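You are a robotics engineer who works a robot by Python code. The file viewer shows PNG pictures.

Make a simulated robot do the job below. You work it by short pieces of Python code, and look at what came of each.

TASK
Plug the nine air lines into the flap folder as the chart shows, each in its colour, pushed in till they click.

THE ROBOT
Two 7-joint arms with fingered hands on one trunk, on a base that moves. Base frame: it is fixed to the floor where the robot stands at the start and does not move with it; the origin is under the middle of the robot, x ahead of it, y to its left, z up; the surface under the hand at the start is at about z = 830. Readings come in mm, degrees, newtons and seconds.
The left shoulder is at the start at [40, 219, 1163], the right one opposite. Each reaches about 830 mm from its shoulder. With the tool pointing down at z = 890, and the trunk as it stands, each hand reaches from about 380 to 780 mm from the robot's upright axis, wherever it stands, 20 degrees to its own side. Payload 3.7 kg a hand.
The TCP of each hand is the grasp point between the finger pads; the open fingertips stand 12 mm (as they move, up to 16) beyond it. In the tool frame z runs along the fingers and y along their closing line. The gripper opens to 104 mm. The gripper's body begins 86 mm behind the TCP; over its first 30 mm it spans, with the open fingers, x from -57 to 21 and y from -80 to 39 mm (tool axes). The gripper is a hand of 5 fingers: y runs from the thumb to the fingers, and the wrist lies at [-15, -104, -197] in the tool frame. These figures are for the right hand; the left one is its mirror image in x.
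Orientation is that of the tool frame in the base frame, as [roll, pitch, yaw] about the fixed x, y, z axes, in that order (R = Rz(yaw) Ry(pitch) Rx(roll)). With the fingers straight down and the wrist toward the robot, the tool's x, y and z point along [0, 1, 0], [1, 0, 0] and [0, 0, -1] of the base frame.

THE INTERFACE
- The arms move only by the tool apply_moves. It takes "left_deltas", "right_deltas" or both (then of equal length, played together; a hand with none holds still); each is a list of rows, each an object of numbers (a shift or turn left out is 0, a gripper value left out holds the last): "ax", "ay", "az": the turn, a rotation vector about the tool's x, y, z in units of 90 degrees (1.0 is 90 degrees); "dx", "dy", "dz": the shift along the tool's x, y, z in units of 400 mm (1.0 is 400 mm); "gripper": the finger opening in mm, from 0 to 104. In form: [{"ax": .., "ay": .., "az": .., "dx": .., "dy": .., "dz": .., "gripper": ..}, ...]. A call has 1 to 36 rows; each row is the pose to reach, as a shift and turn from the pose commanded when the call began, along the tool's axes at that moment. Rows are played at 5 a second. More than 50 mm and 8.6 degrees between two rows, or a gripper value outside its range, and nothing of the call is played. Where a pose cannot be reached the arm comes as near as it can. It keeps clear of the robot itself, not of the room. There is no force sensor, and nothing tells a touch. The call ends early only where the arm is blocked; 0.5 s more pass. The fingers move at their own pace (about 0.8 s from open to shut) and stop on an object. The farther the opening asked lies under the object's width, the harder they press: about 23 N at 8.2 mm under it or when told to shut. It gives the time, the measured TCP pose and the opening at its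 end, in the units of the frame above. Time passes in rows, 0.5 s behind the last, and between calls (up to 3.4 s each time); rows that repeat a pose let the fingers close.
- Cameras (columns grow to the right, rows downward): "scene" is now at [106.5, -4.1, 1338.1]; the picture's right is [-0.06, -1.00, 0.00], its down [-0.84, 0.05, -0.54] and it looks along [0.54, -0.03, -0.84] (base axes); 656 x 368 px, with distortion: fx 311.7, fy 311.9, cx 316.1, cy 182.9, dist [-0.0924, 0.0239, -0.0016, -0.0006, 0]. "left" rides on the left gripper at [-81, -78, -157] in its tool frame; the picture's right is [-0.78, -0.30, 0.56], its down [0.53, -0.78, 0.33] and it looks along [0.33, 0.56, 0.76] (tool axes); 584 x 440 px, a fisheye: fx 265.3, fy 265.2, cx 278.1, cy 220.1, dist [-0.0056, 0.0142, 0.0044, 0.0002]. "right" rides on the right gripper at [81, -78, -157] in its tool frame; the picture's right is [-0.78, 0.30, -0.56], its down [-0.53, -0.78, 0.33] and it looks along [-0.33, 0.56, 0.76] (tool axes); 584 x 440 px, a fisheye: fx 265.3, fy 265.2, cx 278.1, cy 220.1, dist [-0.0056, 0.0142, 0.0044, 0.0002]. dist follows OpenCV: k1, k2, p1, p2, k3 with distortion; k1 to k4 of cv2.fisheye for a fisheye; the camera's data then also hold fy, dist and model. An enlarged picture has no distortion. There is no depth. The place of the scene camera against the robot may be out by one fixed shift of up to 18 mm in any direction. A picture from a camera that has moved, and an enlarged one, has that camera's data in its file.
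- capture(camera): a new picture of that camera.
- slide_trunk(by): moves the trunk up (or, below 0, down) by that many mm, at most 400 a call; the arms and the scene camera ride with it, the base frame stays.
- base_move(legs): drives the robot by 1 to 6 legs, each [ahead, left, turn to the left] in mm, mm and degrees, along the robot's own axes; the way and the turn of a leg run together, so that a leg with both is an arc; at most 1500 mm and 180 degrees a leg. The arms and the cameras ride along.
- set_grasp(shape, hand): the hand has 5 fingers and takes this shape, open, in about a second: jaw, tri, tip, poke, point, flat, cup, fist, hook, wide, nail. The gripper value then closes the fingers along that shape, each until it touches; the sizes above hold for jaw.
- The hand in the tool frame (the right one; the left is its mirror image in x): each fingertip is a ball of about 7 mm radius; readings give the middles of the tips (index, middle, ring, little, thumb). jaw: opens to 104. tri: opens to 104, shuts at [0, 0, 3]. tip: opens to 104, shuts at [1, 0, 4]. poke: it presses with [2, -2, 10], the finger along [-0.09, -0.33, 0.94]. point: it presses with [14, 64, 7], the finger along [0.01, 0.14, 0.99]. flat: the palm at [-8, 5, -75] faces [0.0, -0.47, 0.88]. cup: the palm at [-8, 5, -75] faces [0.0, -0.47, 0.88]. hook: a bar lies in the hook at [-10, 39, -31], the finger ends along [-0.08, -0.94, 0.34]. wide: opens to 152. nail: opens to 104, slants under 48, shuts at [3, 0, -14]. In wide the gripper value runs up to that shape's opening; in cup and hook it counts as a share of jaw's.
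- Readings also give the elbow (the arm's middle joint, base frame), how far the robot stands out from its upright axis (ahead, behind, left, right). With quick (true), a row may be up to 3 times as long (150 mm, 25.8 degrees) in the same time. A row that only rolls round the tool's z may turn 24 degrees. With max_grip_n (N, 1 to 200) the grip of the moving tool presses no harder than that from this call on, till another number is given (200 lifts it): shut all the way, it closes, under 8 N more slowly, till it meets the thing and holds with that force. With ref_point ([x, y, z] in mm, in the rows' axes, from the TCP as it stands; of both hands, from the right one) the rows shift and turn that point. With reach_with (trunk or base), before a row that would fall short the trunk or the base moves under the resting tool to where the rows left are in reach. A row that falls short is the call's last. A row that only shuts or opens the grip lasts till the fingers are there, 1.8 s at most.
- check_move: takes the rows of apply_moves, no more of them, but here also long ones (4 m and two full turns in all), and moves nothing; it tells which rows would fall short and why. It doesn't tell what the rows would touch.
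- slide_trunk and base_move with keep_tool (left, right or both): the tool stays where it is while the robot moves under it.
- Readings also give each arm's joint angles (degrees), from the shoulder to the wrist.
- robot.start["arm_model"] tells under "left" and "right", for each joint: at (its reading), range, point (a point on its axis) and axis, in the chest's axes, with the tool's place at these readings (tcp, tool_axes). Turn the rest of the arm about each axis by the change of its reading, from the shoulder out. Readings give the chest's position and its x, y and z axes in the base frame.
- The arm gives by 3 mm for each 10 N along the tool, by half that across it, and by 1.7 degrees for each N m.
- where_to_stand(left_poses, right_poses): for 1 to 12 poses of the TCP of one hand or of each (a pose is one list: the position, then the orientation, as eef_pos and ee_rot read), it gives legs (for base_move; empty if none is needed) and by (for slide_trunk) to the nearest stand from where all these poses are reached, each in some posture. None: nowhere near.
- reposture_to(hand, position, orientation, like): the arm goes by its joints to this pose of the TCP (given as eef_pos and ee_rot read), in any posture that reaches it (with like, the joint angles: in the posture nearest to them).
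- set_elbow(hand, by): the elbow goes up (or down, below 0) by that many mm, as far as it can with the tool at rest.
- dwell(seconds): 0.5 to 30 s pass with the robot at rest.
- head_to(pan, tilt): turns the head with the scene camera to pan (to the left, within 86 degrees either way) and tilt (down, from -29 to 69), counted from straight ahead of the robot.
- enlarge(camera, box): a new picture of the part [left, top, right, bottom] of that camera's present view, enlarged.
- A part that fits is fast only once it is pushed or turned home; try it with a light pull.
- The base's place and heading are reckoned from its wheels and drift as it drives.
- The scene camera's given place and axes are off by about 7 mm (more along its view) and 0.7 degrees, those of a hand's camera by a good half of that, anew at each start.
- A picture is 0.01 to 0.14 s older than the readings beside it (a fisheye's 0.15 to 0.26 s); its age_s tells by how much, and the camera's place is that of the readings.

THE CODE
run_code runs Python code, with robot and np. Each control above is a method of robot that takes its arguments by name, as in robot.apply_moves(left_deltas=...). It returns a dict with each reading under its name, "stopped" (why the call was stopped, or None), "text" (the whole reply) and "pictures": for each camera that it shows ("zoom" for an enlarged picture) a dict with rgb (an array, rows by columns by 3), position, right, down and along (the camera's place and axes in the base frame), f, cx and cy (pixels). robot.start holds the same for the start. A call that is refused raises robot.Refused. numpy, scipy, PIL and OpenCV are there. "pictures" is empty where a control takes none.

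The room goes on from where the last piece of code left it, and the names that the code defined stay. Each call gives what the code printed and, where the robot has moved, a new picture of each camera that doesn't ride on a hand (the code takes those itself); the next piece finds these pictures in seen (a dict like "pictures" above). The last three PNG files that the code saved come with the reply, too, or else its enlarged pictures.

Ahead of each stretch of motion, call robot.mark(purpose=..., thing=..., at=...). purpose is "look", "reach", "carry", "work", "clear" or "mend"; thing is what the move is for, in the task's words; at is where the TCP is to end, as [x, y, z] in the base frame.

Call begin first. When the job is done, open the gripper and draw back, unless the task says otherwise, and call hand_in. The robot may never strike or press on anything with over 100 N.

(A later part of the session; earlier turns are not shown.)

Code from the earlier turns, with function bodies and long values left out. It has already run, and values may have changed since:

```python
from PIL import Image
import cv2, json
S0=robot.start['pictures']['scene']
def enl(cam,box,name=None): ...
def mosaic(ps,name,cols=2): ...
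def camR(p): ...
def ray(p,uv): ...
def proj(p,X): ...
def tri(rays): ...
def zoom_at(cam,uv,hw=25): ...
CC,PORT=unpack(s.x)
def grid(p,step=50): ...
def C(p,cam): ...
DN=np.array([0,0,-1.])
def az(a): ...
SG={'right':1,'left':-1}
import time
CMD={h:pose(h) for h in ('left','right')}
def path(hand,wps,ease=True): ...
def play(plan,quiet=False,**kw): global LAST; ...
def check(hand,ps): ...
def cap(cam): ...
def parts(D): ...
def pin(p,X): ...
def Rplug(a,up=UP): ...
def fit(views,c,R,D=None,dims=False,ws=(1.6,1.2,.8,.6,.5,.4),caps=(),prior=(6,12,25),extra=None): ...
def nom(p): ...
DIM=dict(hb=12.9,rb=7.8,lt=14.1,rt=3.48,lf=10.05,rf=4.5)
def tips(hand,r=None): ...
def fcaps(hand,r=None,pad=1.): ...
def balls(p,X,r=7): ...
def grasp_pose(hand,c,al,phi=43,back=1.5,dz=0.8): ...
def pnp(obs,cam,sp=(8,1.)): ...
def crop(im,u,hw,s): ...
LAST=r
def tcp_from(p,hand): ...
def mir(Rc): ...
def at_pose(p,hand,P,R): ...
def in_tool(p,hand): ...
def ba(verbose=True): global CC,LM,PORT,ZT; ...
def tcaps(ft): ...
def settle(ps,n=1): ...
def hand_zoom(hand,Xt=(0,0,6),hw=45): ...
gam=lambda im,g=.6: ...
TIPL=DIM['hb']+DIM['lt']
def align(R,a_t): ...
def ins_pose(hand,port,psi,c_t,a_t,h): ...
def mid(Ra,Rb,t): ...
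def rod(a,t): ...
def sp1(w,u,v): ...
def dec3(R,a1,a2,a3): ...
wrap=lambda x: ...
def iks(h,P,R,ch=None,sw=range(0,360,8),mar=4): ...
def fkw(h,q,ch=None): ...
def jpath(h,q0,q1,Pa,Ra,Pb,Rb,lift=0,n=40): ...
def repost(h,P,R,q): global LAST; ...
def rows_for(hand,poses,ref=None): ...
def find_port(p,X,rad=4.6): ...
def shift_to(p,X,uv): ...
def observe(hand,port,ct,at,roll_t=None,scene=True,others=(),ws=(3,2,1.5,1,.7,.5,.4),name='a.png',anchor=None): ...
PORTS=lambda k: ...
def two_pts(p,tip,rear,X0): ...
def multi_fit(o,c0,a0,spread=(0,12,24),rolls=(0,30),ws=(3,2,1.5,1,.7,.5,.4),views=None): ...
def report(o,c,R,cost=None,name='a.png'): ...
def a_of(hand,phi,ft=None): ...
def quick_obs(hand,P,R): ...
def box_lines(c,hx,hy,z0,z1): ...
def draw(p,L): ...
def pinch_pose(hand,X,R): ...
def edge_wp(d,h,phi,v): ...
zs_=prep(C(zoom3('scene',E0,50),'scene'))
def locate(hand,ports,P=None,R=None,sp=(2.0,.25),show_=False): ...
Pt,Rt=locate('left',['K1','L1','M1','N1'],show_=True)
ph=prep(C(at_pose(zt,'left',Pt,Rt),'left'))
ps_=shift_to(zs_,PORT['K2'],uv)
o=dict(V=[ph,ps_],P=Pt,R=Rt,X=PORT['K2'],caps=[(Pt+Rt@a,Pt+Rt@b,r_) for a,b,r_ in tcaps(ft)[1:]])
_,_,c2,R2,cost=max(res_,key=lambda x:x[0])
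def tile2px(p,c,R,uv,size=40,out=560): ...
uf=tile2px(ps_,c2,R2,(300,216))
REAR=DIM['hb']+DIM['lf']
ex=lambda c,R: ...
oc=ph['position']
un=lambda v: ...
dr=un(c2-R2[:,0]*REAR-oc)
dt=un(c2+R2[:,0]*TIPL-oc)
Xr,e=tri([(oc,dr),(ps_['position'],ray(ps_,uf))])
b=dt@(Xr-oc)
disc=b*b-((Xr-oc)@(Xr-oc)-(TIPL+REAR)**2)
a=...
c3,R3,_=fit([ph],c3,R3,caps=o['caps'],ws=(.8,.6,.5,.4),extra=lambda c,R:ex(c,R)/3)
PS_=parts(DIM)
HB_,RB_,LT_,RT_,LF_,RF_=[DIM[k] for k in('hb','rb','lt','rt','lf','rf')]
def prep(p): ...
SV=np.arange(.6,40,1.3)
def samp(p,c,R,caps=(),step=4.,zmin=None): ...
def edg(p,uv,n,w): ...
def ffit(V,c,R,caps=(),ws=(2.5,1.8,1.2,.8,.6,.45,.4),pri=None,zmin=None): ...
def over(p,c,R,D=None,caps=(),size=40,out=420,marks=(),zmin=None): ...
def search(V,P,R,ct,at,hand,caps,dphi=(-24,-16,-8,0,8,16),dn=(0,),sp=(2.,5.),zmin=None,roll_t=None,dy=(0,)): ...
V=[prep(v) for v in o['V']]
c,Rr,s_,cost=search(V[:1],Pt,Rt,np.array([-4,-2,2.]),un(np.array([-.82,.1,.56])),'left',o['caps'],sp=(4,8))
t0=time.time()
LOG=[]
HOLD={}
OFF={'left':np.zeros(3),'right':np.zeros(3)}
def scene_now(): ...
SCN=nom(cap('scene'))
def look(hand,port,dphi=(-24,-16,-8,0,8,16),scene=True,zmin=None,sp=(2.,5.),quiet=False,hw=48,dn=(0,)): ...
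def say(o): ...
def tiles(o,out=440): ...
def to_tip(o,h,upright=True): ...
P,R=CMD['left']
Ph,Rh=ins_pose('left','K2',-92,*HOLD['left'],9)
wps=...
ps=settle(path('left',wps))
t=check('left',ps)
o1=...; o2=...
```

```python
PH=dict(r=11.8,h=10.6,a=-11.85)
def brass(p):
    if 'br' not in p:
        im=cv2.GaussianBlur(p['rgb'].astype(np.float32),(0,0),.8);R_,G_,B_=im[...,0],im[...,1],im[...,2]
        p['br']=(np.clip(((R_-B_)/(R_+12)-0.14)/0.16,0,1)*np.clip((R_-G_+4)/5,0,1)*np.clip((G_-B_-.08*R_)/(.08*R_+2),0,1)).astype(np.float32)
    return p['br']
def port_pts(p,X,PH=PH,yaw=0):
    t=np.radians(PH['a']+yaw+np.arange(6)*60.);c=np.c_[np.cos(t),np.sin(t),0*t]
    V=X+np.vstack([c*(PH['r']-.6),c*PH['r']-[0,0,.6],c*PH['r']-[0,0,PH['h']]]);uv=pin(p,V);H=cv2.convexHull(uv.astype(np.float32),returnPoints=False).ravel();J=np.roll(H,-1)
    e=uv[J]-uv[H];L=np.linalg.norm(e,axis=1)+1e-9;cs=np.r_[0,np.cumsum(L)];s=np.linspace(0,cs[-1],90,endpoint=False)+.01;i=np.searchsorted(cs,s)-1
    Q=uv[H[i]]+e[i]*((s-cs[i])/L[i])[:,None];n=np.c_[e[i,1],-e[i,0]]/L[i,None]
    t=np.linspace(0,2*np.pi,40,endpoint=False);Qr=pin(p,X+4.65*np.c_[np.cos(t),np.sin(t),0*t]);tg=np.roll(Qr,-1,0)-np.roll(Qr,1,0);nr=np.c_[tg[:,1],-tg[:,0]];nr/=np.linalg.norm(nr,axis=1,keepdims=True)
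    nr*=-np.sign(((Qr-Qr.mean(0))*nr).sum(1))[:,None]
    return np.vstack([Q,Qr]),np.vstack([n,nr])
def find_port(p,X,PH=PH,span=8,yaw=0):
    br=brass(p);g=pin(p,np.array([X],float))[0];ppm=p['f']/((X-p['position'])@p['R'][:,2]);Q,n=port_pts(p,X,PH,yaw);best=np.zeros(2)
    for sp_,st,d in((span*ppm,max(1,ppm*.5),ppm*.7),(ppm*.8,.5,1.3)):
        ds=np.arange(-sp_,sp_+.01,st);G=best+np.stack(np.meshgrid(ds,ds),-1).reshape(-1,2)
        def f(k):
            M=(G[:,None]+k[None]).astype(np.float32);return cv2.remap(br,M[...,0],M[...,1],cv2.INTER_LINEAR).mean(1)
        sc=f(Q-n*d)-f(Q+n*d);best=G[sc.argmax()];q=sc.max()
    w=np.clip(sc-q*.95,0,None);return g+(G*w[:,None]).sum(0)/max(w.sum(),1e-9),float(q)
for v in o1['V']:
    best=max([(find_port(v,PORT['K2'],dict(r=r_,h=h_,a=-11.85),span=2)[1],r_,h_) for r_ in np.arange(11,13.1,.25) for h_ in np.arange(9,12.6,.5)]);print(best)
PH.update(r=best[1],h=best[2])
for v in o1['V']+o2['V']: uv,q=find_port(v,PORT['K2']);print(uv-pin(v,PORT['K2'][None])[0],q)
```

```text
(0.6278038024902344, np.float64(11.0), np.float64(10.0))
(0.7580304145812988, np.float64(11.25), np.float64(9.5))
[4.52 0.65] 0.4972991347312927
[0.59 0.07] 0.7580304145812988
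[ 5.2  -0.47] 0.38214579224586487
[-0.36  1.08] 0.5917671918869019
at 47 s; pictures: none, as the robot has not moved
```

```python
def port_pts(p,X,PH=PH,yaw=0):
    t=np.radians(PH['a']+yaw+np.arange(6)*60.);c=np.c_[np.cos(t),np.sin(t),0*t];ch=PH.get('ch',.6);z0=np.array([0,0,PH.get('z0',0)])
    V=X+np.vstack([c*(PH['r']-ch)-z0,c*PH['r']-[0,0,ch]-z0,c*PH['r']-[0,0,PH['h']]]);uv=pin(p,V);H=cv2.convexHull(uv.astype(np.float32),returnPoints=False).ravel();J=np.roll(H,-1)
    e=uv[J]-uv[H];L=np.linalg.norm(e,axis=1)+1e-9;cs=np.r_[0,np.cumsum(L)];s=np.linspace(0,cs[-1],90,endpoint=False)+.01;i=np.searchsorted(cs,s)-1
    Q=uv[H[i]]+e[i]*((s-cs[i])/L[i])[:,None];n=np.c_[e[i,1],-e[i,0]]/L[i,None]
    t=np.linspace(0,2*np.pi,40,endpoint=False);Qr=pin(p,X+PH.get('rr',4.65)*np.c_[np.cos(t),np.sin(t),0*t]);tg=np.roll(Qr,-1,0)-np.roll(Qr,1,0);nr=np.c_[tg[:,1],-tg[:,0]];nr/=np.linalg.norm(nr,axis=1,keepdims=True)
    nr*=-np.sign(((Qr-Qr.mean(0))*nr).sum(1))[:,None]
    return np.vstack([Q,Qr]),np.vstack([n,nr])
def psc(v,PH_):
    Q,n=port_pts(v,PORT['K2'],PH_);f=lambda k:cv2.remap(brass(v),k[None,:,0].astype(np.float32),k[None,:,1].astype(np.float32),cv2.INTER_LINEAR).mean();return f(Q-n*1.3)-f(Q+n*1.3)
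import itertools
res_=sorted([(sum(psc(v,dict(r=r_,h=h_,ch=ch,z0=z0,rr=rr,a=-11.85)) for v in o1['V']),r_,h_,ch,z0,rr) for r_,h_,ch,z0,rr in itertools.product(np.arange(10.6,11.8,.2),np.arange(9.4,11.1,.3),(.4,.8,1.2),(0,.3,.6),(4.5,4.7,4.9))])[::-1]
print(np.array(res_[:3]));PH.update(zip(('r','h','ch','z0','rr'),res_[0][1:]))
for v in o1['V']: uv,q=find_port(v,PORT['K2']);print(uv-pin(v,PORT['K2'][None])[0],q)
def look(hand,port,dphi=(-24,-16,-8,0,8,16),scene=True,zmin=None,sp=(2.,5.),hw=48,dn=(0,),span=7):
    P,R=CMD[hand];P=P+OFF[hand];ft=np.array(LAST[hand+'_fingertips']);X=PORTS(port);ct,at=HOLD[hand];c0=P+R@ct
    if scene: zs=zoom_at('scene',proj(C(scene_now(),'scene'),X*.4+c0*.6),50)
    zt=hand_zoom(hand,R.T@(X*.55+c0*.45-P),hw)
    ph=prep(C(at_pose(zt,hand,P,R),hand));uv,q=find_port(ph,X,span=span);sh=np.zeros(3)
    if q>.25: ph2=shift_to(ph,X,uv);sh=ph2['position']-ph['position'];ph=ph2
    P=P+sh;V=[ph];q2=0
    if scene:
        p=prep(C(zs,'scene'));uv,q2=find_port(p,X,span=span)
        V.append(shift_to(p,X,uv) if q2>.25 else p)
    caps=[(P+R@a,P+R@b,r_) for a,b,r_ in tcaps(ft)]
    c,Rr,s_,cost=search(V[:1],P,R,ct,at,hand,caps,dphi=dphi,sp=sp,zmin=zmin,dn=dn);c1,R1=c,Rr
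    if q2>.25:
        pri=lambda c_,R_:np.r_[(R.T@(c_-P)-ct)/(sp[0]*2),np.degrees(np.arcsin((R.T@R_[:,0])[1])-np.arcsin(at[1]))/sp[1]]
        d=un(c-ph['position']);c,Rr,s_,cost=max([ffit(V,c+d*k,Rr,caps,ws=(1.6,1,.7,.5,.4),pri=pri,zmin=zmin) for k in (-6,-3,0,3)],key=lambda x:x[2])
    o=dict(V=V,P=P,R=R,X=X,caps=caps,c=c,Rr=Rr,cost=cost,sh=sh,q=(q,q2),ft=ft,t=LAST['time'],c1=c1,R1=R1,zmin=zmin,hand=hand,port=port,raw=zt);LOG.append(o)
    o['tip']=c+Rr[:,0]*TIPL-X;o['ct']=R.T@(c-P);o['at']=R.T@Rr[:,0];o['phi']=np.degrees(np.arctan2(o['at'][2],SG[hand]*o['at'][0]))
    return o
o3=look('left','K2',dphi=(-8,0,8),zmin=PORT['K2'][2]);say(o3);mosaic(tiles(o3,640),'a.png')
```

```text
[[ 1.56 11.   10.    0.4   0.6   4.7 ]
 [ 1.56 11.   10.    0.4   0.6   4.5 ]
 [ 1.53 11.   10.    0.8   0.3   4.7 ]]
[0.15 0.17] 0.8341069221496582
[ 0.03 -0.3 ] 0.7282820343971252
t 46.8 tip-port [ 0.6  -4.63 -1.37] (1 view [ 0.7 -4.2 -1.3] ) tilt 5.5 phi 40.1 ct [-0.91 -0.63  6.  ] ay 0.03 [(107, 119), (20, 68)] port q [0.61 0.55] shift [ 0.08 -0.08  0.13] tips [ -1.    8.4   3.1   0.  -10.2   1.4]
at 47 s; pictures: a.png
```

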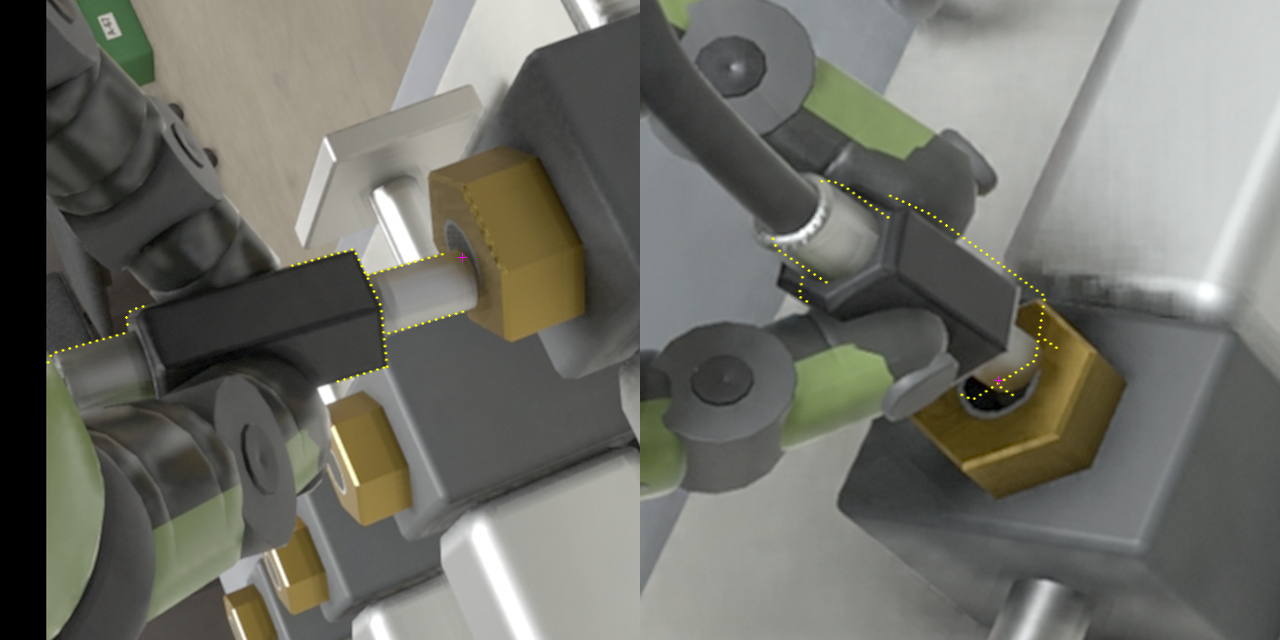

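```python
def vscore(p,c,R,caps,zmin,offs):
    X,N,K=samp(p,c,R,caps,step=3,zmin=zmin)
    if len(X)==0: return np.zeros(len(offs))
    Y=X@R.T+c;out=[]
    for d in offs:
        uv=pin(p,Y+d);f=lambda k:cv2.remap(p['sm'],k[None,:,0].astype(np.float32),k[None,:,1].astype(np.float32),cv2.INTER_LINEAR)[0]
        g=np.linalg.norm(f(uv+N*1.2)-f(uv-N*1.2),axis=1);T_=np.c_[-N[:,1],N[:,0]];gt=np.linalg.norm(f(uv+T_*1.2)-f(uv-T_*1.2),axis=1)
        out.append(np.clip((g-gt)/25,0,1).mean())
    return np.array(out)
def second_view(o,V2,rng=8):
    ph=o['V'][0];c,Rr=o['c1'],o['R1'];d=un(o['X']-ph['position']);ks=np.arange(-rng,rng+.01,.5);best=None
    e=un(np.cross(d,c-V2['position']));yw=o['R'][:,1]
    for dp in (-4,0,4):
        R2=rod(un(np.cross(Rr[:,0],d)),np.radians(dp))@Rr
        offs=[d*k+e*j for k in ks for j in(-.6,0,.6)];sc=vscore(V2,c,R2,o['caps'],o['zmin'],offs)*np.exp(-.5*(np.repeat(ks,3)/12)**2)
        i=sc.argmax()
        if best is None or sc[i]>best[0]: best=(sc[i],ks[i//3],R2)
    s,k,R2=best;ph2=dict(ph);ph2['position']=ph['position']+d*k;caps=[(a+d*k,b+d*k,r_) for a,b,r_ in o['caps']]
    c2,R2,_,cost=ffit([ph2,V2],c+d*k,R2,caps,ws=(.9,.7,.5,.4,.4),zmin=o['zmin'])
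    o.update(V=[ph2,V2],c=c2,Rr=R2,cost=cost,k=k,s2=s,caps=caps,P=o['P']+d*k,sh=o['sh']+d*k)
def fin(o):
    R,P,c,Rr=o['R'],o['P'],o['c'],o['Rr'];o['tip']=c+Rr[:,0]*TIPL-o['X'];o['ct']=R.T@(c-P);o['at']=R.T@Rr[:,0];o['phi']=np.degrees(np.arctan2(o['at'][2],SG[o['hand']]*o['at'][0]));return o
tl=[]
for o_ in (o1,o3):
    o_=dict(o_);t0=time.time();second_view(o_,o_['V'][1]);fin(o_);print(o_['k'],o_['s2'],time.time()-t0);say(o_);tl+=tiles(o_,560)
mosaic(tl,'a.png')
```

```text
-1.5 0.7639478839072117 0.07201862335205078
t 44.9 tip-port [-0.33 -2.1  10.74] (1 view [-0.9 -3.3 10.2] ) tilt 2.3 phi 35.2 ct [-2.1  -0.65  5.63] ay 0.07 [(105, 150), (41, 76)] port q [0.93 0.8 ] shift [-0.46  1.25  1.77] tips [-0.5  7.8  4.4 -1.8 -9.7  2.9]
-2.5 0.7112544084660599 0.0703427791595459
t 46.8 tip-port [ 2.25 -0.96 -0.57] (1 view [ 0.7 -4.2 -1.3] ) tilt 4.6 phi 38.1 ct [-1.19 -0.84  5.48] ay 0.01 [(111, 137), (41, 69)] port q [0.61 0.55] shift [1.07 2.09 0.89] tips [ -1.    8.4   3.1   0.  -10.2   1.4]
at 47 s; pictures: a.png
```

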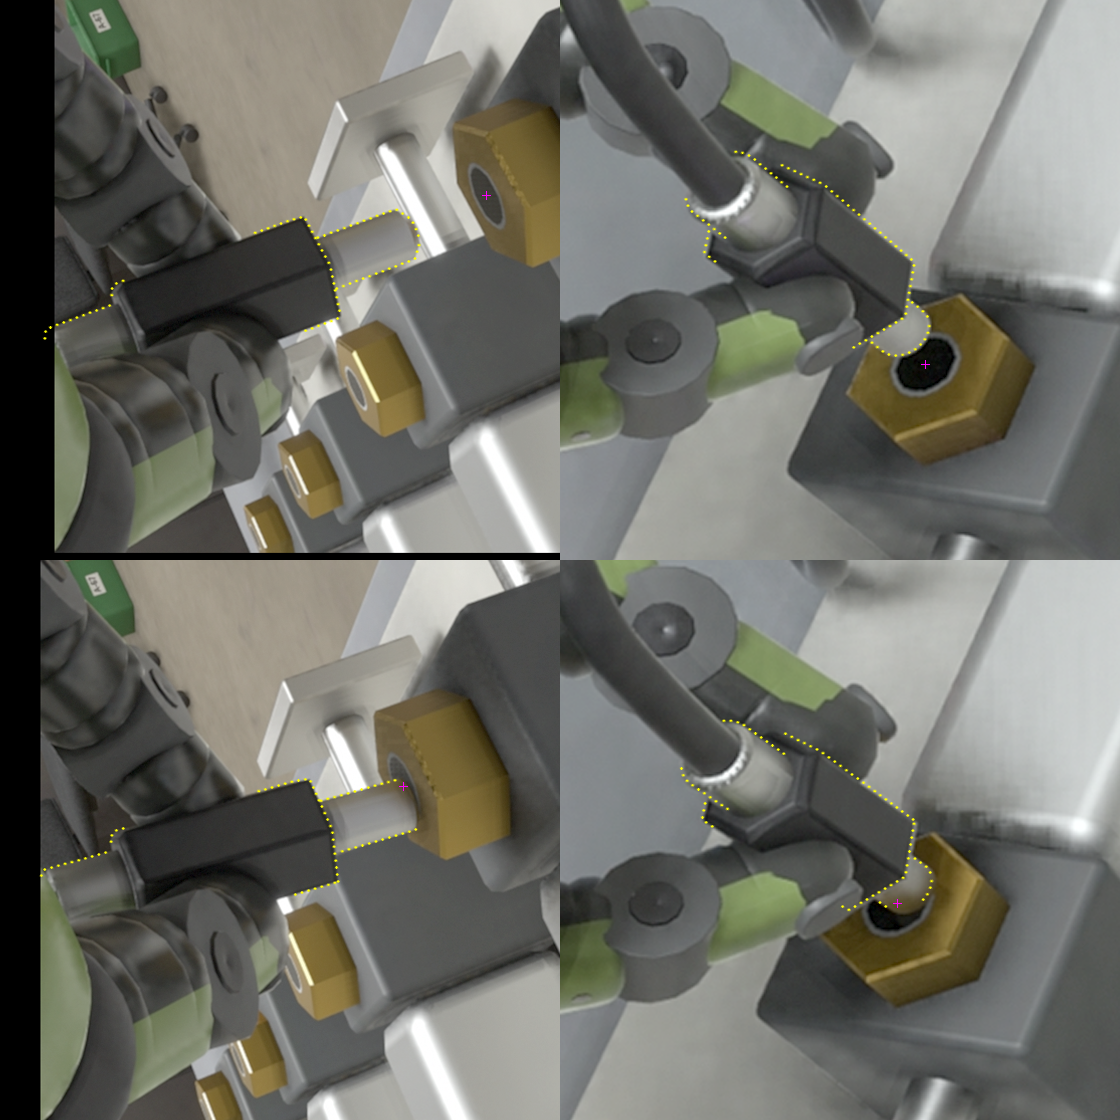

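```python
def look(hand,port,dphi=(-24,-16,-8,0,8,16),scene=True,zmin=None,sp=(2.5,6.),hw=48,dn=(0,),span=7,rng=7):
    P,R=CMD[hand];P=P+OFF[hand];ft=np.array(LAST[hand+'_fingertips']);X=PORTS(port);ct,at=HOLD[hand];c0=P+R@ct
    if scene: zs=zoom_at('scene',proj(C(scene_now(),'scene'),X*.4+c0*.6),50)
    zt=hand_zoom(hand,R.T@(X*.55+c0*.45-P),hw)
    ph=prep(C(at_pose(zt,hand,P,R),hand));uv,q=find_port(ph,X,span=span);sh=np.zeros(3)
    if q>.25: ph2=shift_to(ph,X,uv);sh=ph2['position']-ph['position'];ph=ph2
    P=P+sh;V=[ph];q2=0
    caps=[(P+R@a,P+R@b,r_) for a,b,r_ in tcaps(ft)]
    c,Rr,s_,cost=search(V[:1],P,R,ct,at,hand,caps,dphi=dphi,sp=sp,zmin=zmin,dn=dn)
    o=dict(V=V,P=P,R=R,X=X,caps=caps,c=c,Rr=Rr,cost=cost,sh=sh,ft=ft,t=LAST['time'],c1=c,R1=Rr,zmin=zmin,hand=hand,port=port,raw=zt,k=0,s2=0);LOG.append(o)
    if scene:
        p=prep(C(zs,'scene'));uv,q2=find_port(p,X,span=span)
        if q2>.25: p=shift_to(p,X,uv)
        o2=dict(o);second_view(o2,p,rng)
        if q2>.25 and o2['s2']>.42: o.update(o2)
        else: o['V']=[ph,p];o['s2']=-o2['s2']
    o['q']=(q,q2);return fin(o)
def say(o):
    print('t',o['t'],'tip-port',o['tip'].round(1),'(1 view',(o['c1']+o['R1'][:,0]*TIPL-o['X']).round(1),'k',o['k'],'s2 %.2f'%o['s2'],') tilt %.1f'%np.degrees(np.arccos(-o['Rr'][2,0])),'phi %.1f'%o['phi'],'ct',o['ct'].round(1),'ay %.2f'%o['at'][1],o['cost'],'port q',np.round(o['q'],2),'shift',o['sh'].round(1),'tips',o['ft'][[0,4]].ravel())
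def keep(o): HOLD[o['hand']]=(o['ct'],o['at'])
keep(o_)
Pa,Ra=to_tip(o_,1.5);Pb,_=to_tip(o_,-7)
robot.mark(purpose='work',thing='black air line, push the plug into K2',at=list(Pb))
print(Pa-CMD['left'][0])
r=play({'left':settle([(Pa,Ra,0),(Pa,Ra,0),(Pa*.7+Pb*.3,Ra,0),(Pa*.35+Pb*.65,Ra,0),(Pb,Ra,0)])})
o4=look('left','K2',dphi=(-8,0,8),zmin=PORT['K2'][2]);say(o4);mosaic(tiles(o4,600),'a.png')
```

```text
[-0.32 -0.61  2.4 ]
left t 48.5 pos [324.6 217.9 904.4] err [-0.89  1.6  -2.2 ] rot err 0.29 gap 6.6 q [  90.   63. -114.   97.  -35.   87.   -1.] elbow [198.6, 496.4, 1158.9] chest z 1169.0
t 48.5 tip-port [ 0.   0.  -7.7] (1 view [-1.4 -3.  -8.3] k -2.5 s2 0.68 ) tilt 1.1 phi 38.7 ct [ 0.5 -1.   5.1] ay -0.01 [(79, 98), (39, 61)] port q [0.57 0.43] shift [ 0.5  3.1 -1.4] tips [ -3.4   8.1   4.1   1.8 -10.2   2.5]
at 49 s; pictures: scene, a.png
```

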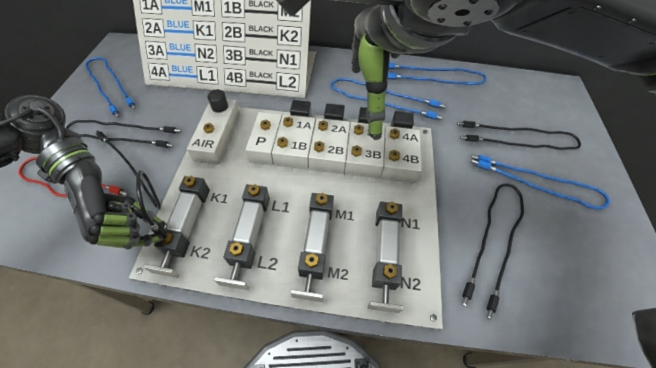

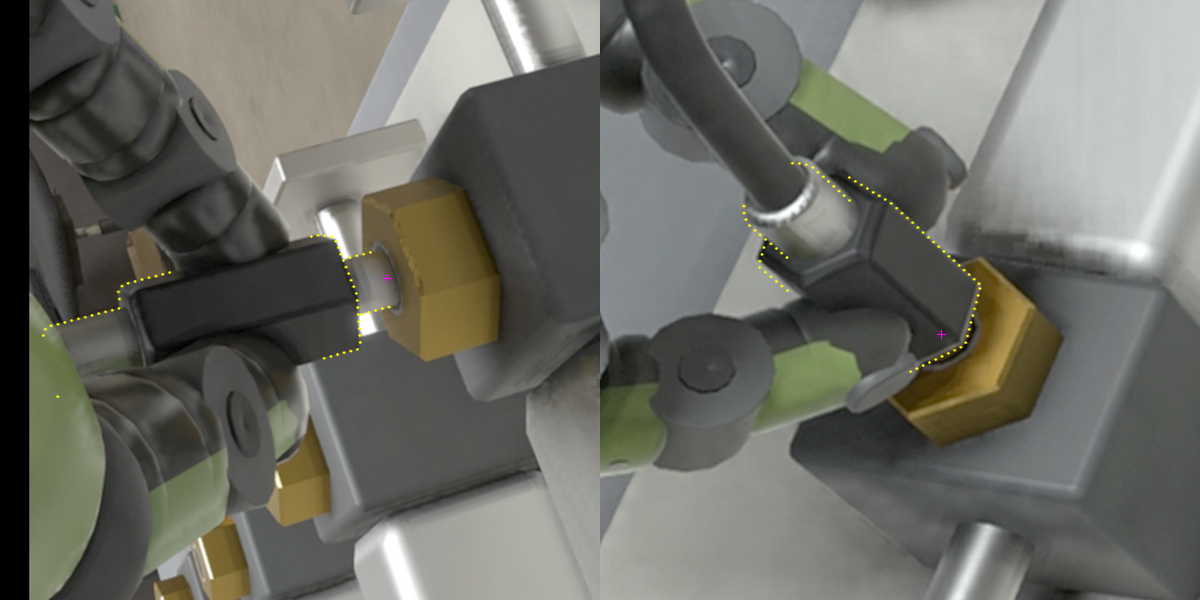

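```python
keep(o4);P,R=CMD['left']
r=play({'left':[(P-[0,0,4],R,0),(P-[0,0,8],R,0),(P-[0,0,11],R,0)]})
o5=look('left','K2',dphi=(0,),zmin=PORT['K2'][2],sp=(4,6));say(o5);mosaic(tiles(o5,600),'a.png')
```

```text
left t 49.8 pos [325.5 215.7 899.9] err [ 0.01 -0.6   4.3 ] rot err 0.59 gap 7.0 q [  91.   63. -116.   97.  -34.   86.   -3.] elbow [199.8, 491.7, 1161.0] chest z 1165.4
t 49.8 tip-port [  0.1   0.3 -11. ] (1 view [ -0.5  -1.5 -12.4] k -4.5 s2 0.64 ) tilt 1.7 phi 37.0 ct [ 1.7 -0.9  4.5] ay 0.03 [(49, 84), (42, 62)] port q [0.42 0.35] shift [1.7 2.9 5. ] tips [ -1.6   7.8   2.9   1.9 -10.6   1. ]
at 50 s; pictures: scene, a.png
```

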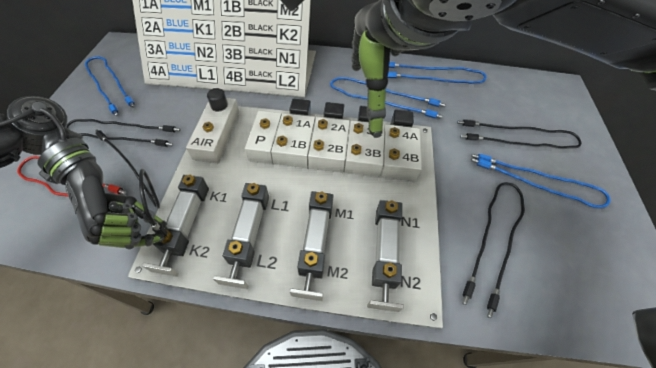

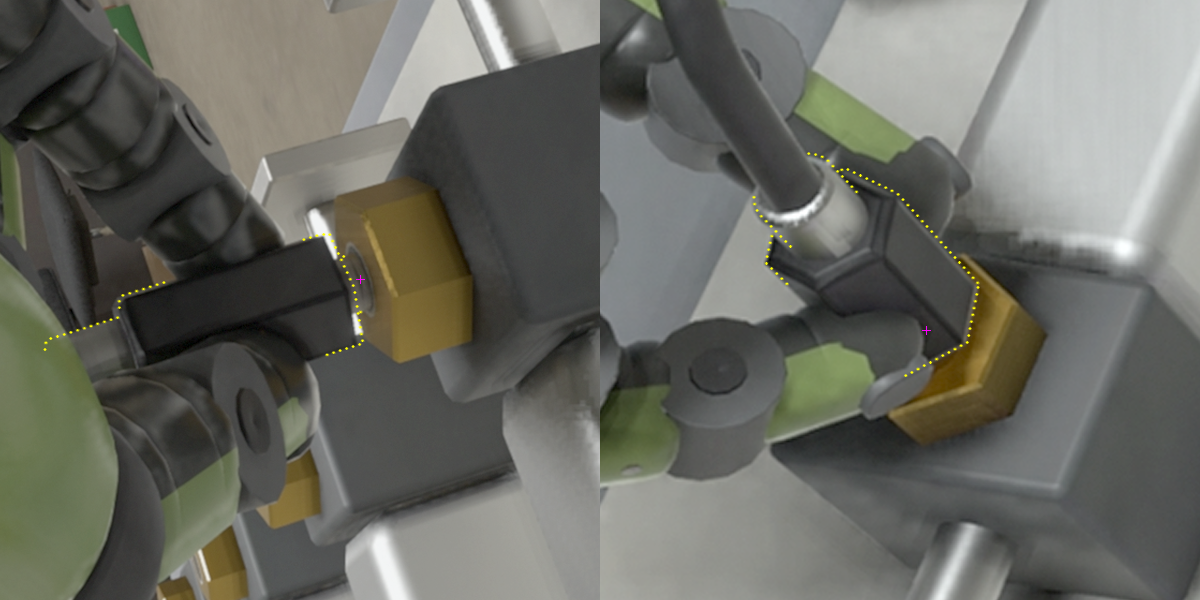

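```python
def depth_view(hand,port,hw=30):
    P,R=CMD[hand];P=P+OFF[hand];X=PORTS(port);zt=hand_zoom(hand,R.T@(X+[0,0,6]-P),hw);ph=prep(C(at_pose(zt,hand,P,R),hand));uv,q=find_port(ph,X,span=10);ph2=shift_to(ph,X,uv)
    return ph2,q,ph2['position']-ph['position']
def depth_fit(p,X,R0_,caps=(),rng=(-15,-4)):
    best=[]
    for ro in range(0,60,10):
        R=Rplug(DN,az(ro));ds=np.arange(rng[0],rng[1],.2);c=X+[0,0,TIPL-10]
        Xs,N,K=samp(p,c,R,caps,step=3,zmin=X[2]+1);m=(K==1)
        Y=Xs[m]@R.T+c;N=N[m];f=lambda k:cv2.remap(p['sm'],k[None,:,0].astype(np.float32),k[None,:,1].astype(np.float32),cv2.INTER_LINEAR)[0]
        for d in ds:
            uv=pin(p,Y+[0,0,d+10]);best.append((np.clip(np.linalg.norm(f(uv+N*1.5)-f(uv-N*1.5),axis=1)/30,0,1).mean(),d,ro))
    s,d,ro=max(best);return d,X+[0,0,TIPL+d],Rplug(DN,az(ro)),s
p,q,sh=depth_view('left','K2',36);d,c,Rr,s_=depth_fit(p,PORT['K2'],None);print(q,sh,d,s_)
mosaic([gam(p['rgb']),over(p,c,Rr,out=584,size=28,marks=[PORT['K2']],zmin=PORT['K2'][2])],'a.png')
```

```text
0.33720219135284424 [-0.06 -1.11  3.82] -10.200000000000017 0.3725453
at 50 s; pictures: a.png
```

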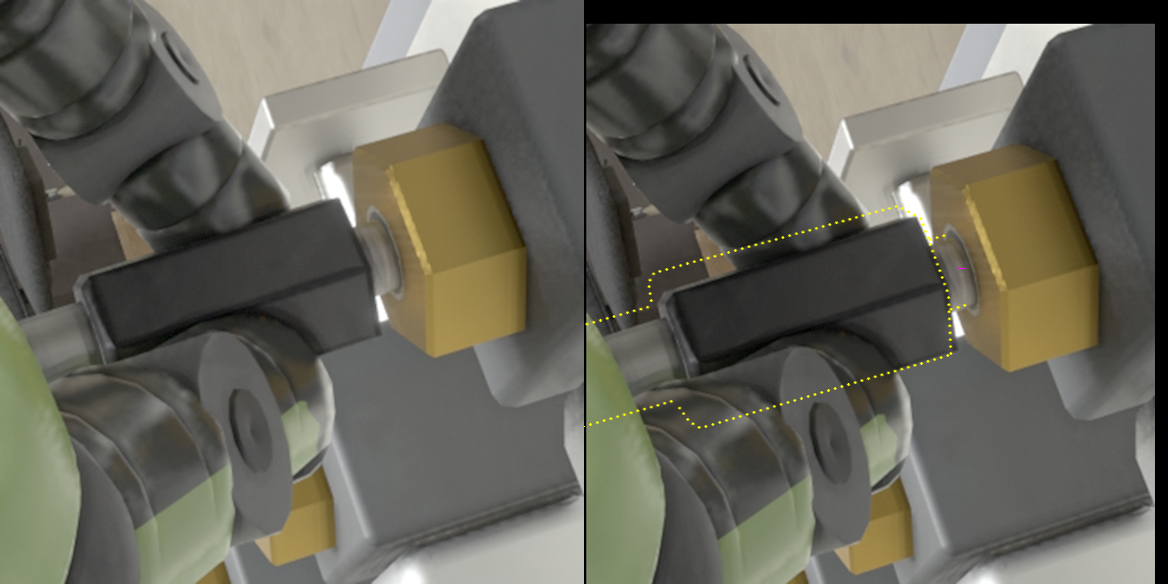

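```python
P,R=CMD['left'];dy_=R[:,1]*1.0
r=play({'left':settle([(P+[0,0,4.5]+dy_,R,0),(P+[0,0,8.5]+dy_,R,0)])})
p,q,sh=depth_view('left','K2',36);d,c,Rr,s_=depth_fit(p,PORT['K2'],None);print(q,sh,d,s_,LAST['left_fingertips'])
mosaic([gam(p['rgb']),over(p,c,Rr,out=584,size=28,marks=[PORT['K2']],zmin=PORT['K2'][2])],'a.png')
```

```text
left t 50.9 pos [324.1 217.6 903.1] err [-0.39  1.27 -0.99] rot err 0.54 gap 6.8 q [  92.   63. -116.   98.  -34.   86.   -2.] elbow [199.7, 496.2, 1161.9] chest z 1165.3
0.4130566716194153 [ 0.87  0.18 -1.89] -10.800000000000015 0.35614195 [[-1.1, 7.3, 3.7], [7.7, -2.4, -59.9], [25.0, -3.8, -65.8], [36.9, -6.1, -71.9], [-1.9, -10.9, 2.3]]
at 51 s; pictures: scene, a.png
```

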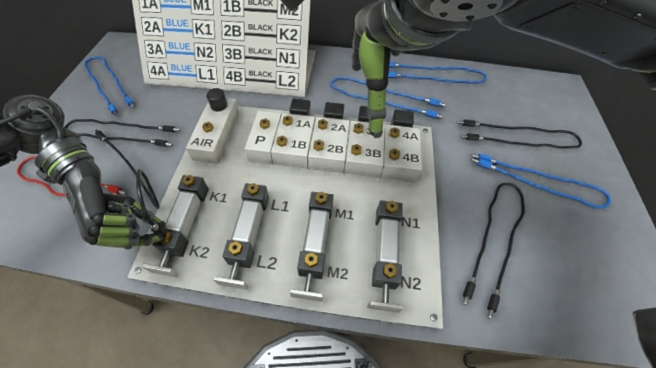

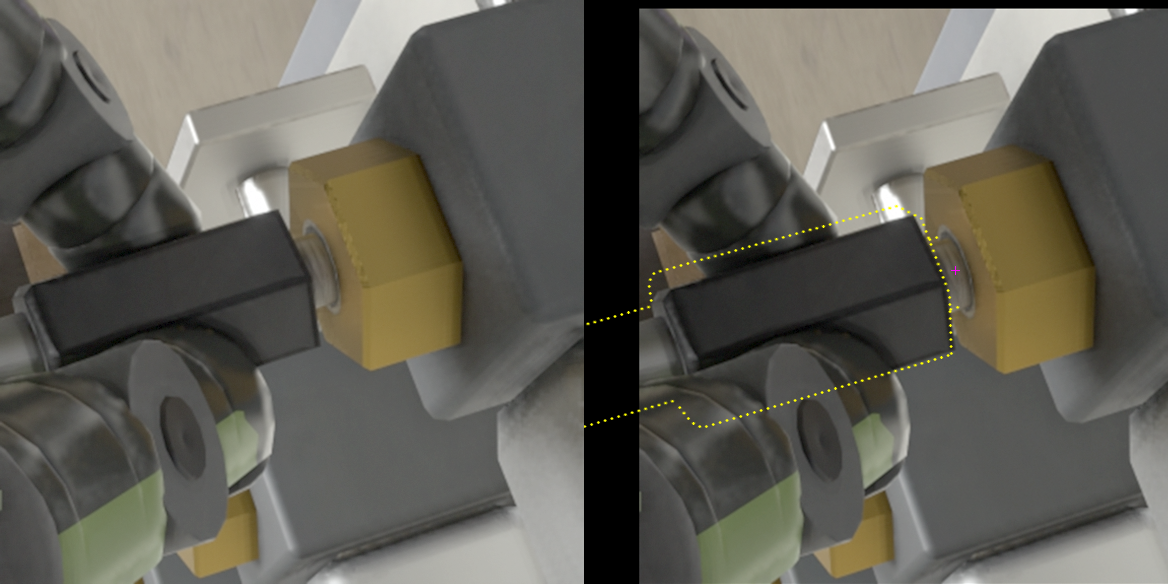

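```python
P,R=CMD['left'];p0=p
r=play({'left':settle([(P+[0,0,3],R,0)],2)})
p,q,sh=depth_view('left','K2',36);d,c,Rr,s_=depth_fit(p,PORT['K2'],None);print(q,sh,d,s_,LAST['left_fingertips'])
mosaic([over(p0,c,Rr,out=584,size=24,marks=[PORT['K2']],zmin=PORT['K2'][2]),over(p,c,Rr,out=584,size=24,marks=[PORT['K2']],zmin=PORT['K2'][2])],'a.png')
```

```text
left t 51.8 pos [325.8 216.3 904.9] err [ 1.31 -0.03 -2.19] rot err 0.54 gap 6.6 q [  92.   63. -116.   98.  -34.   86.   -1.] elbow [199.7, 496.2, 1161.9] chest z 1165.3
0.39555391669273376 [ 1.37  0.06 -2.17] -10.400000000000016 0.37046832 [[-1.1, 7.3, 3.7], [7.7, -2.4, -59.9], [25.0, -3.8, -65.8], [36.9, -6.1, -71.9], [-3.2, -11.0, 1.6]]
at 52 s; pictures: scene, a.png
```

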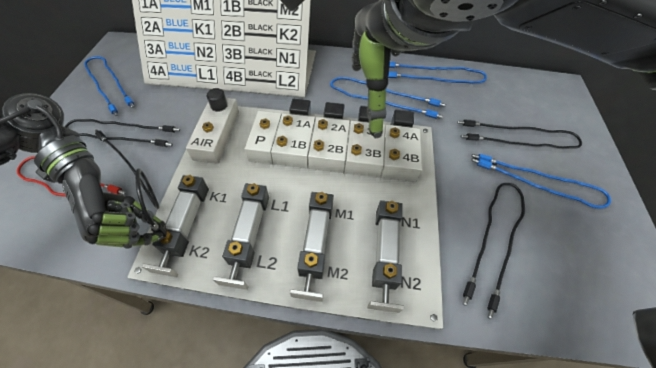

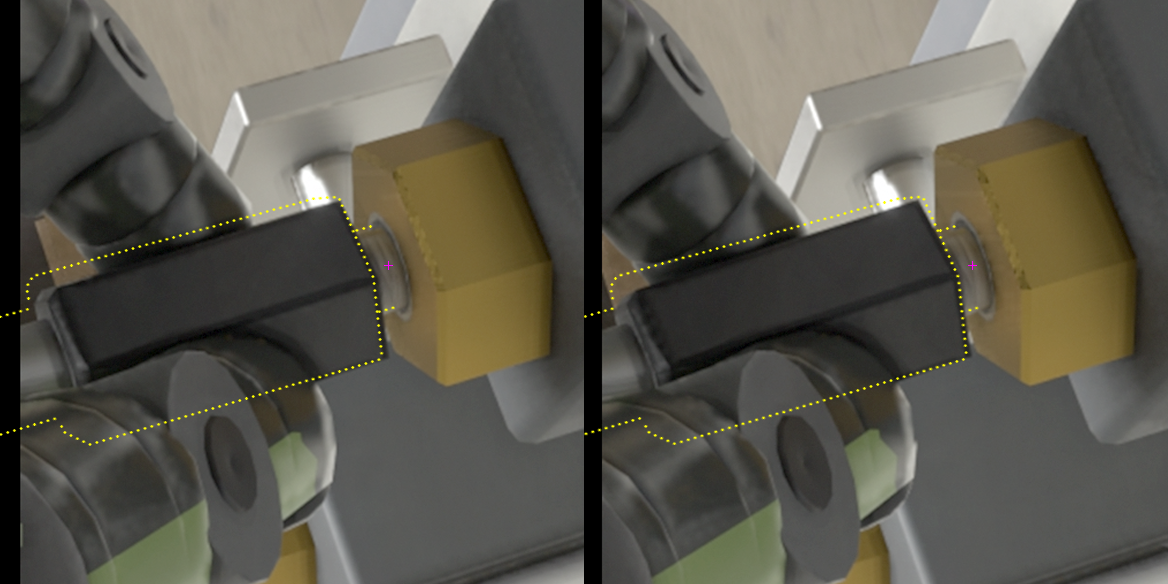

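```python
P,R=CMD['left'];P=P-dy_*.7
r=play({'left':[(P-[0,0,5],R,0),(P-[0,0,10],R,0),(P-[0,0,16],R,0)]})
p,q,sh=depth_view('left','K2',36);d,c,Rr,s_=depth_fit(p,PORT['K2'],None);print(q,sh,d,s_,LAST['left_fingertips'])
r=play({'left':settle([(P-[0,0,8],R,0)],2)})
p2,q,sh=depth_view('left','K2',36);d2,c2,R2,s_=depth_fit(p2,PORT['K2'],None);print(q,sh,d2,s_,LAST['left_fingertips'])
mosaic([over(p,c,Rr,out=584,size=24,marks=[PORT['K2']],zmin=PORT['K2'][2]),over(p2,c2,R2,out=584,size=24,marks=[PORT['K2']],zmin=PORT['K2'][2])],'a.png')
```

```text
left t 52.7 pos [324.2 216.2 897.3] err [-0.99 -0.11  6.2 ] rot err 0.72 gap 6.5 q [  90.   63. -116.   97.  -34.   86.   -3.] elbow [200.4, 494.1, 1157.5] chest z 1164.4
0.2569633722305298 [-0.72 -1.6   6.71] -14.000000000000004 0.47412276 [[-1.0, 7.7, 3.6], [7.7, -2.4, -59.9], [25.0, -3.8, -65.8], [36.9, -6.1, -71.9], [0.1, -10.7, 2.0]]
left t 53.5 pos [324.1 217.4 898.4] err [-1.09  1.09 -0.7 ] rot err 0.46 gap 6.4 q [  91.   63. -116.   97.  -35.   86.   -2.] elbow [199.9, 493.5, 1161.7] chest z 1166.3
0.3302440047264099 [-0.04 -0.07  0.31] -15.0 0.5011226 [[-1.0, 7.7, 3.6], [7.7, -2.4, -59.9], [25.0, -3.8, -65.8], [36.9, -6.1, -71.9], [-0.6, -10.0, 1.8]]
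at 53 s; pictures: scene, a.png
```

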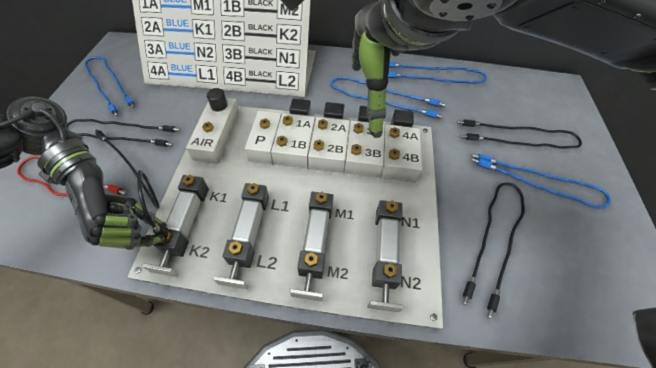

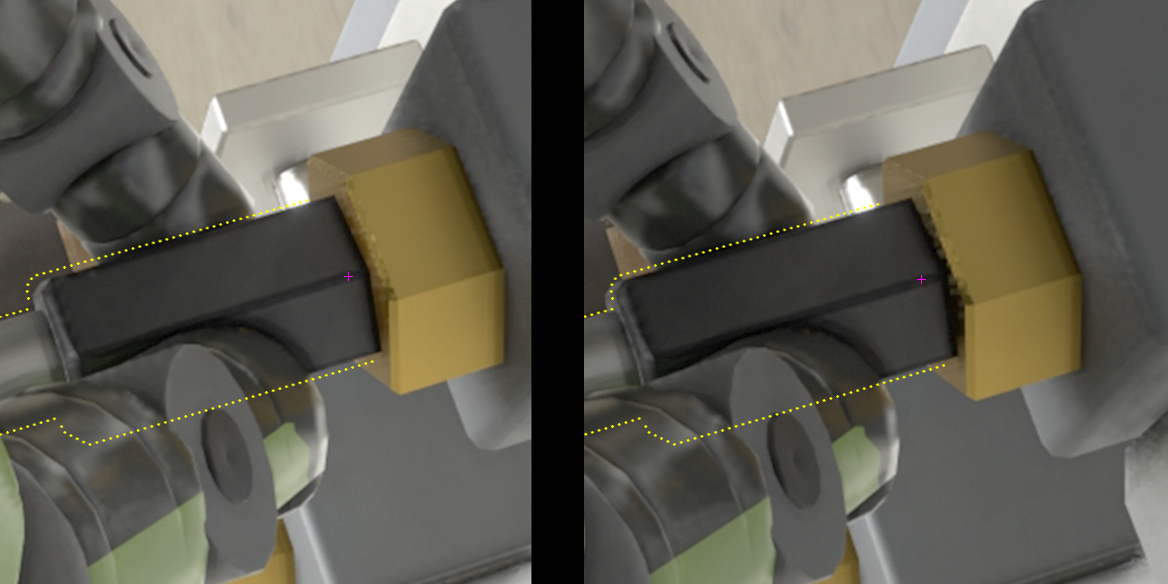

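```python
P,R=CMD['left']
r=play({'left':settle([(P+[0,0,3.5],R,0)],1)})
p,q,sh=depth_view('left','K2',44);print(q,sh)
Pt,Rt=locate('left',['K2','K1','L2','M2','L1'],show_=True,sp=(3,.3))
zt=hand_zoom('left',Rt.T@(PORT['K2']+[0,0,12]-Pt),46);ph=prep(C(at_pose(zt,'left',Pt,Rt),'left'))
zs=prep(C(zoom_at('scene',proj(C(scene_now(),'scene'),PORT['K2']+[0,0,15]),50),'scene'));uv,q=find_port(zs,PORT['K2']);zs=shift_to(zs,PORT['K2'],uv);print(q)
ft=np.array(LAST['left_fingertips']);caps=[(Pt+Rt@a,Pt+Rt@b,r_) for a,b,r_ in tcaps(ft)]
c,Rr,s_,cost=max([ffit([ph,zs],PORT['K2']+[0,0,12.5],Rplug(DN,az(ro)),caps,ws=(1.5,1,.7,.5,.4),zmin=PORT['K2'][2]-1.5) for ro in (0,15,30,45)],key=lambda x:x[2])
print(c-PORT['K2'],Rr[:,0],cost,Rt.T@(c-Pt))
mosaic([over(v,c,Rr,out=640,size=30,marks=[PORT['K2']],zmin=PORT['K2'][2]-1.5,caps=caps) for v in(ph,zs)],'a.png')
```

```text
left t 54.1 pos [324.9 217.  899.6] err [-0.29  0.69 -3.  ] rot err 0.51 gap 6.3 q [  91.   63. -116.   98.  -35.   86.   -2.] elbow [198.7, 495.7, 1160.8] chest z 1164.5
0.3602678179740906 [ 0.32  0.46 -2.02]
K2 [-4.2  8.3] 0.35
K1 [-0.9 -0. ] 0.8
L2 [-3.6  7.8] 0.2
M2 [-3.3  7.9] 0.4
L1 [-0.6  3.2] 0.41
hand pose from ['K1'] [ 0.03  0.03 -0.1   0.    0.    0.  ] max res 0.0
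0.31349024176597595
[ 0.88  0.39 12.82] [ 0.02  0.01 -1.  ] [(27, 83), (42, 52)] [-3.43 -1.95  4.15]
at 54 s; pictures: scene, a.png
```

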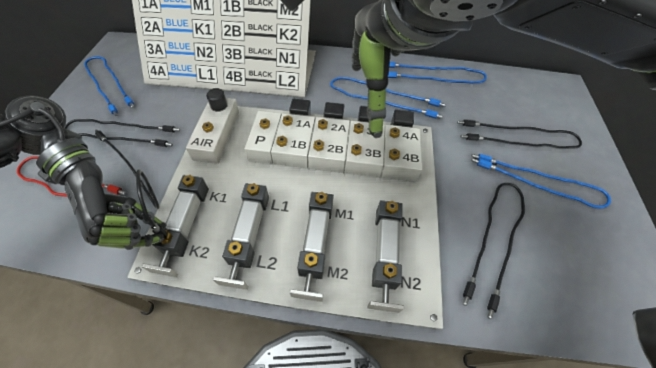

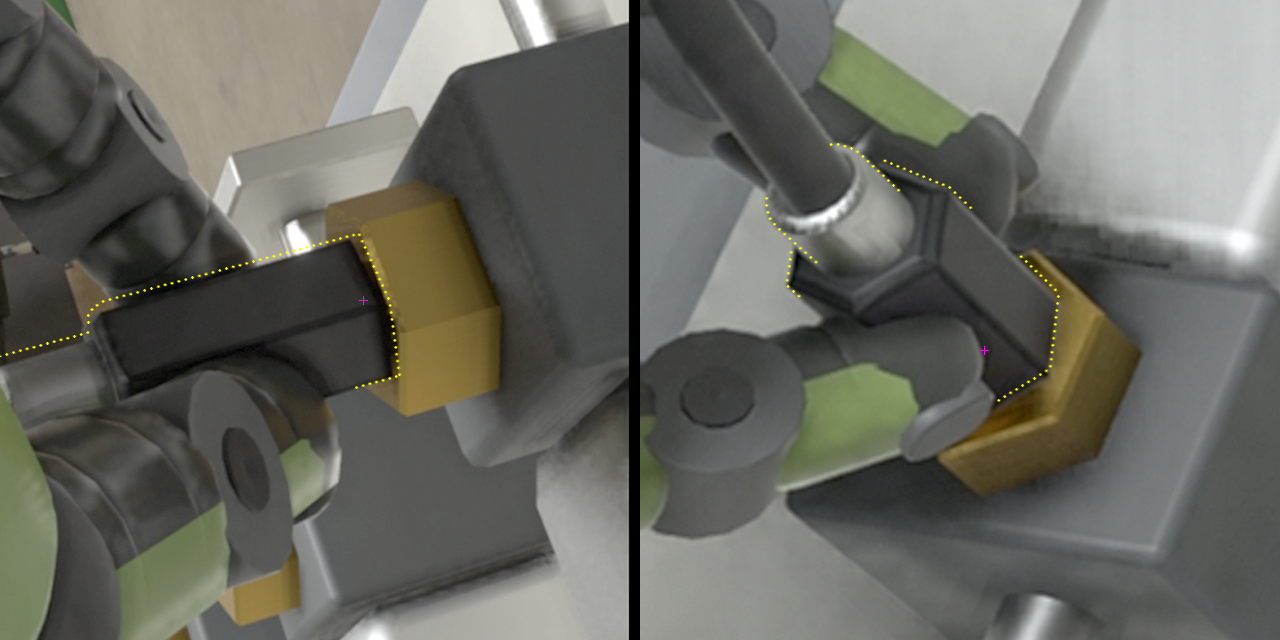

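```python
z1_=enl('scene',[60,110,160,166]);z2_=enl('scene',[40,120,220,260]);pl=cap('left')
mosaic([gam(grid(z1_),.7),gam(z2_['rgb'],.7),gam(pl['rgb'],.7),gam(zoom_at('right',(45,45),45)['rgb'],.7)],'a.png')
```

```text
at 54 s; pictures: a.png
```

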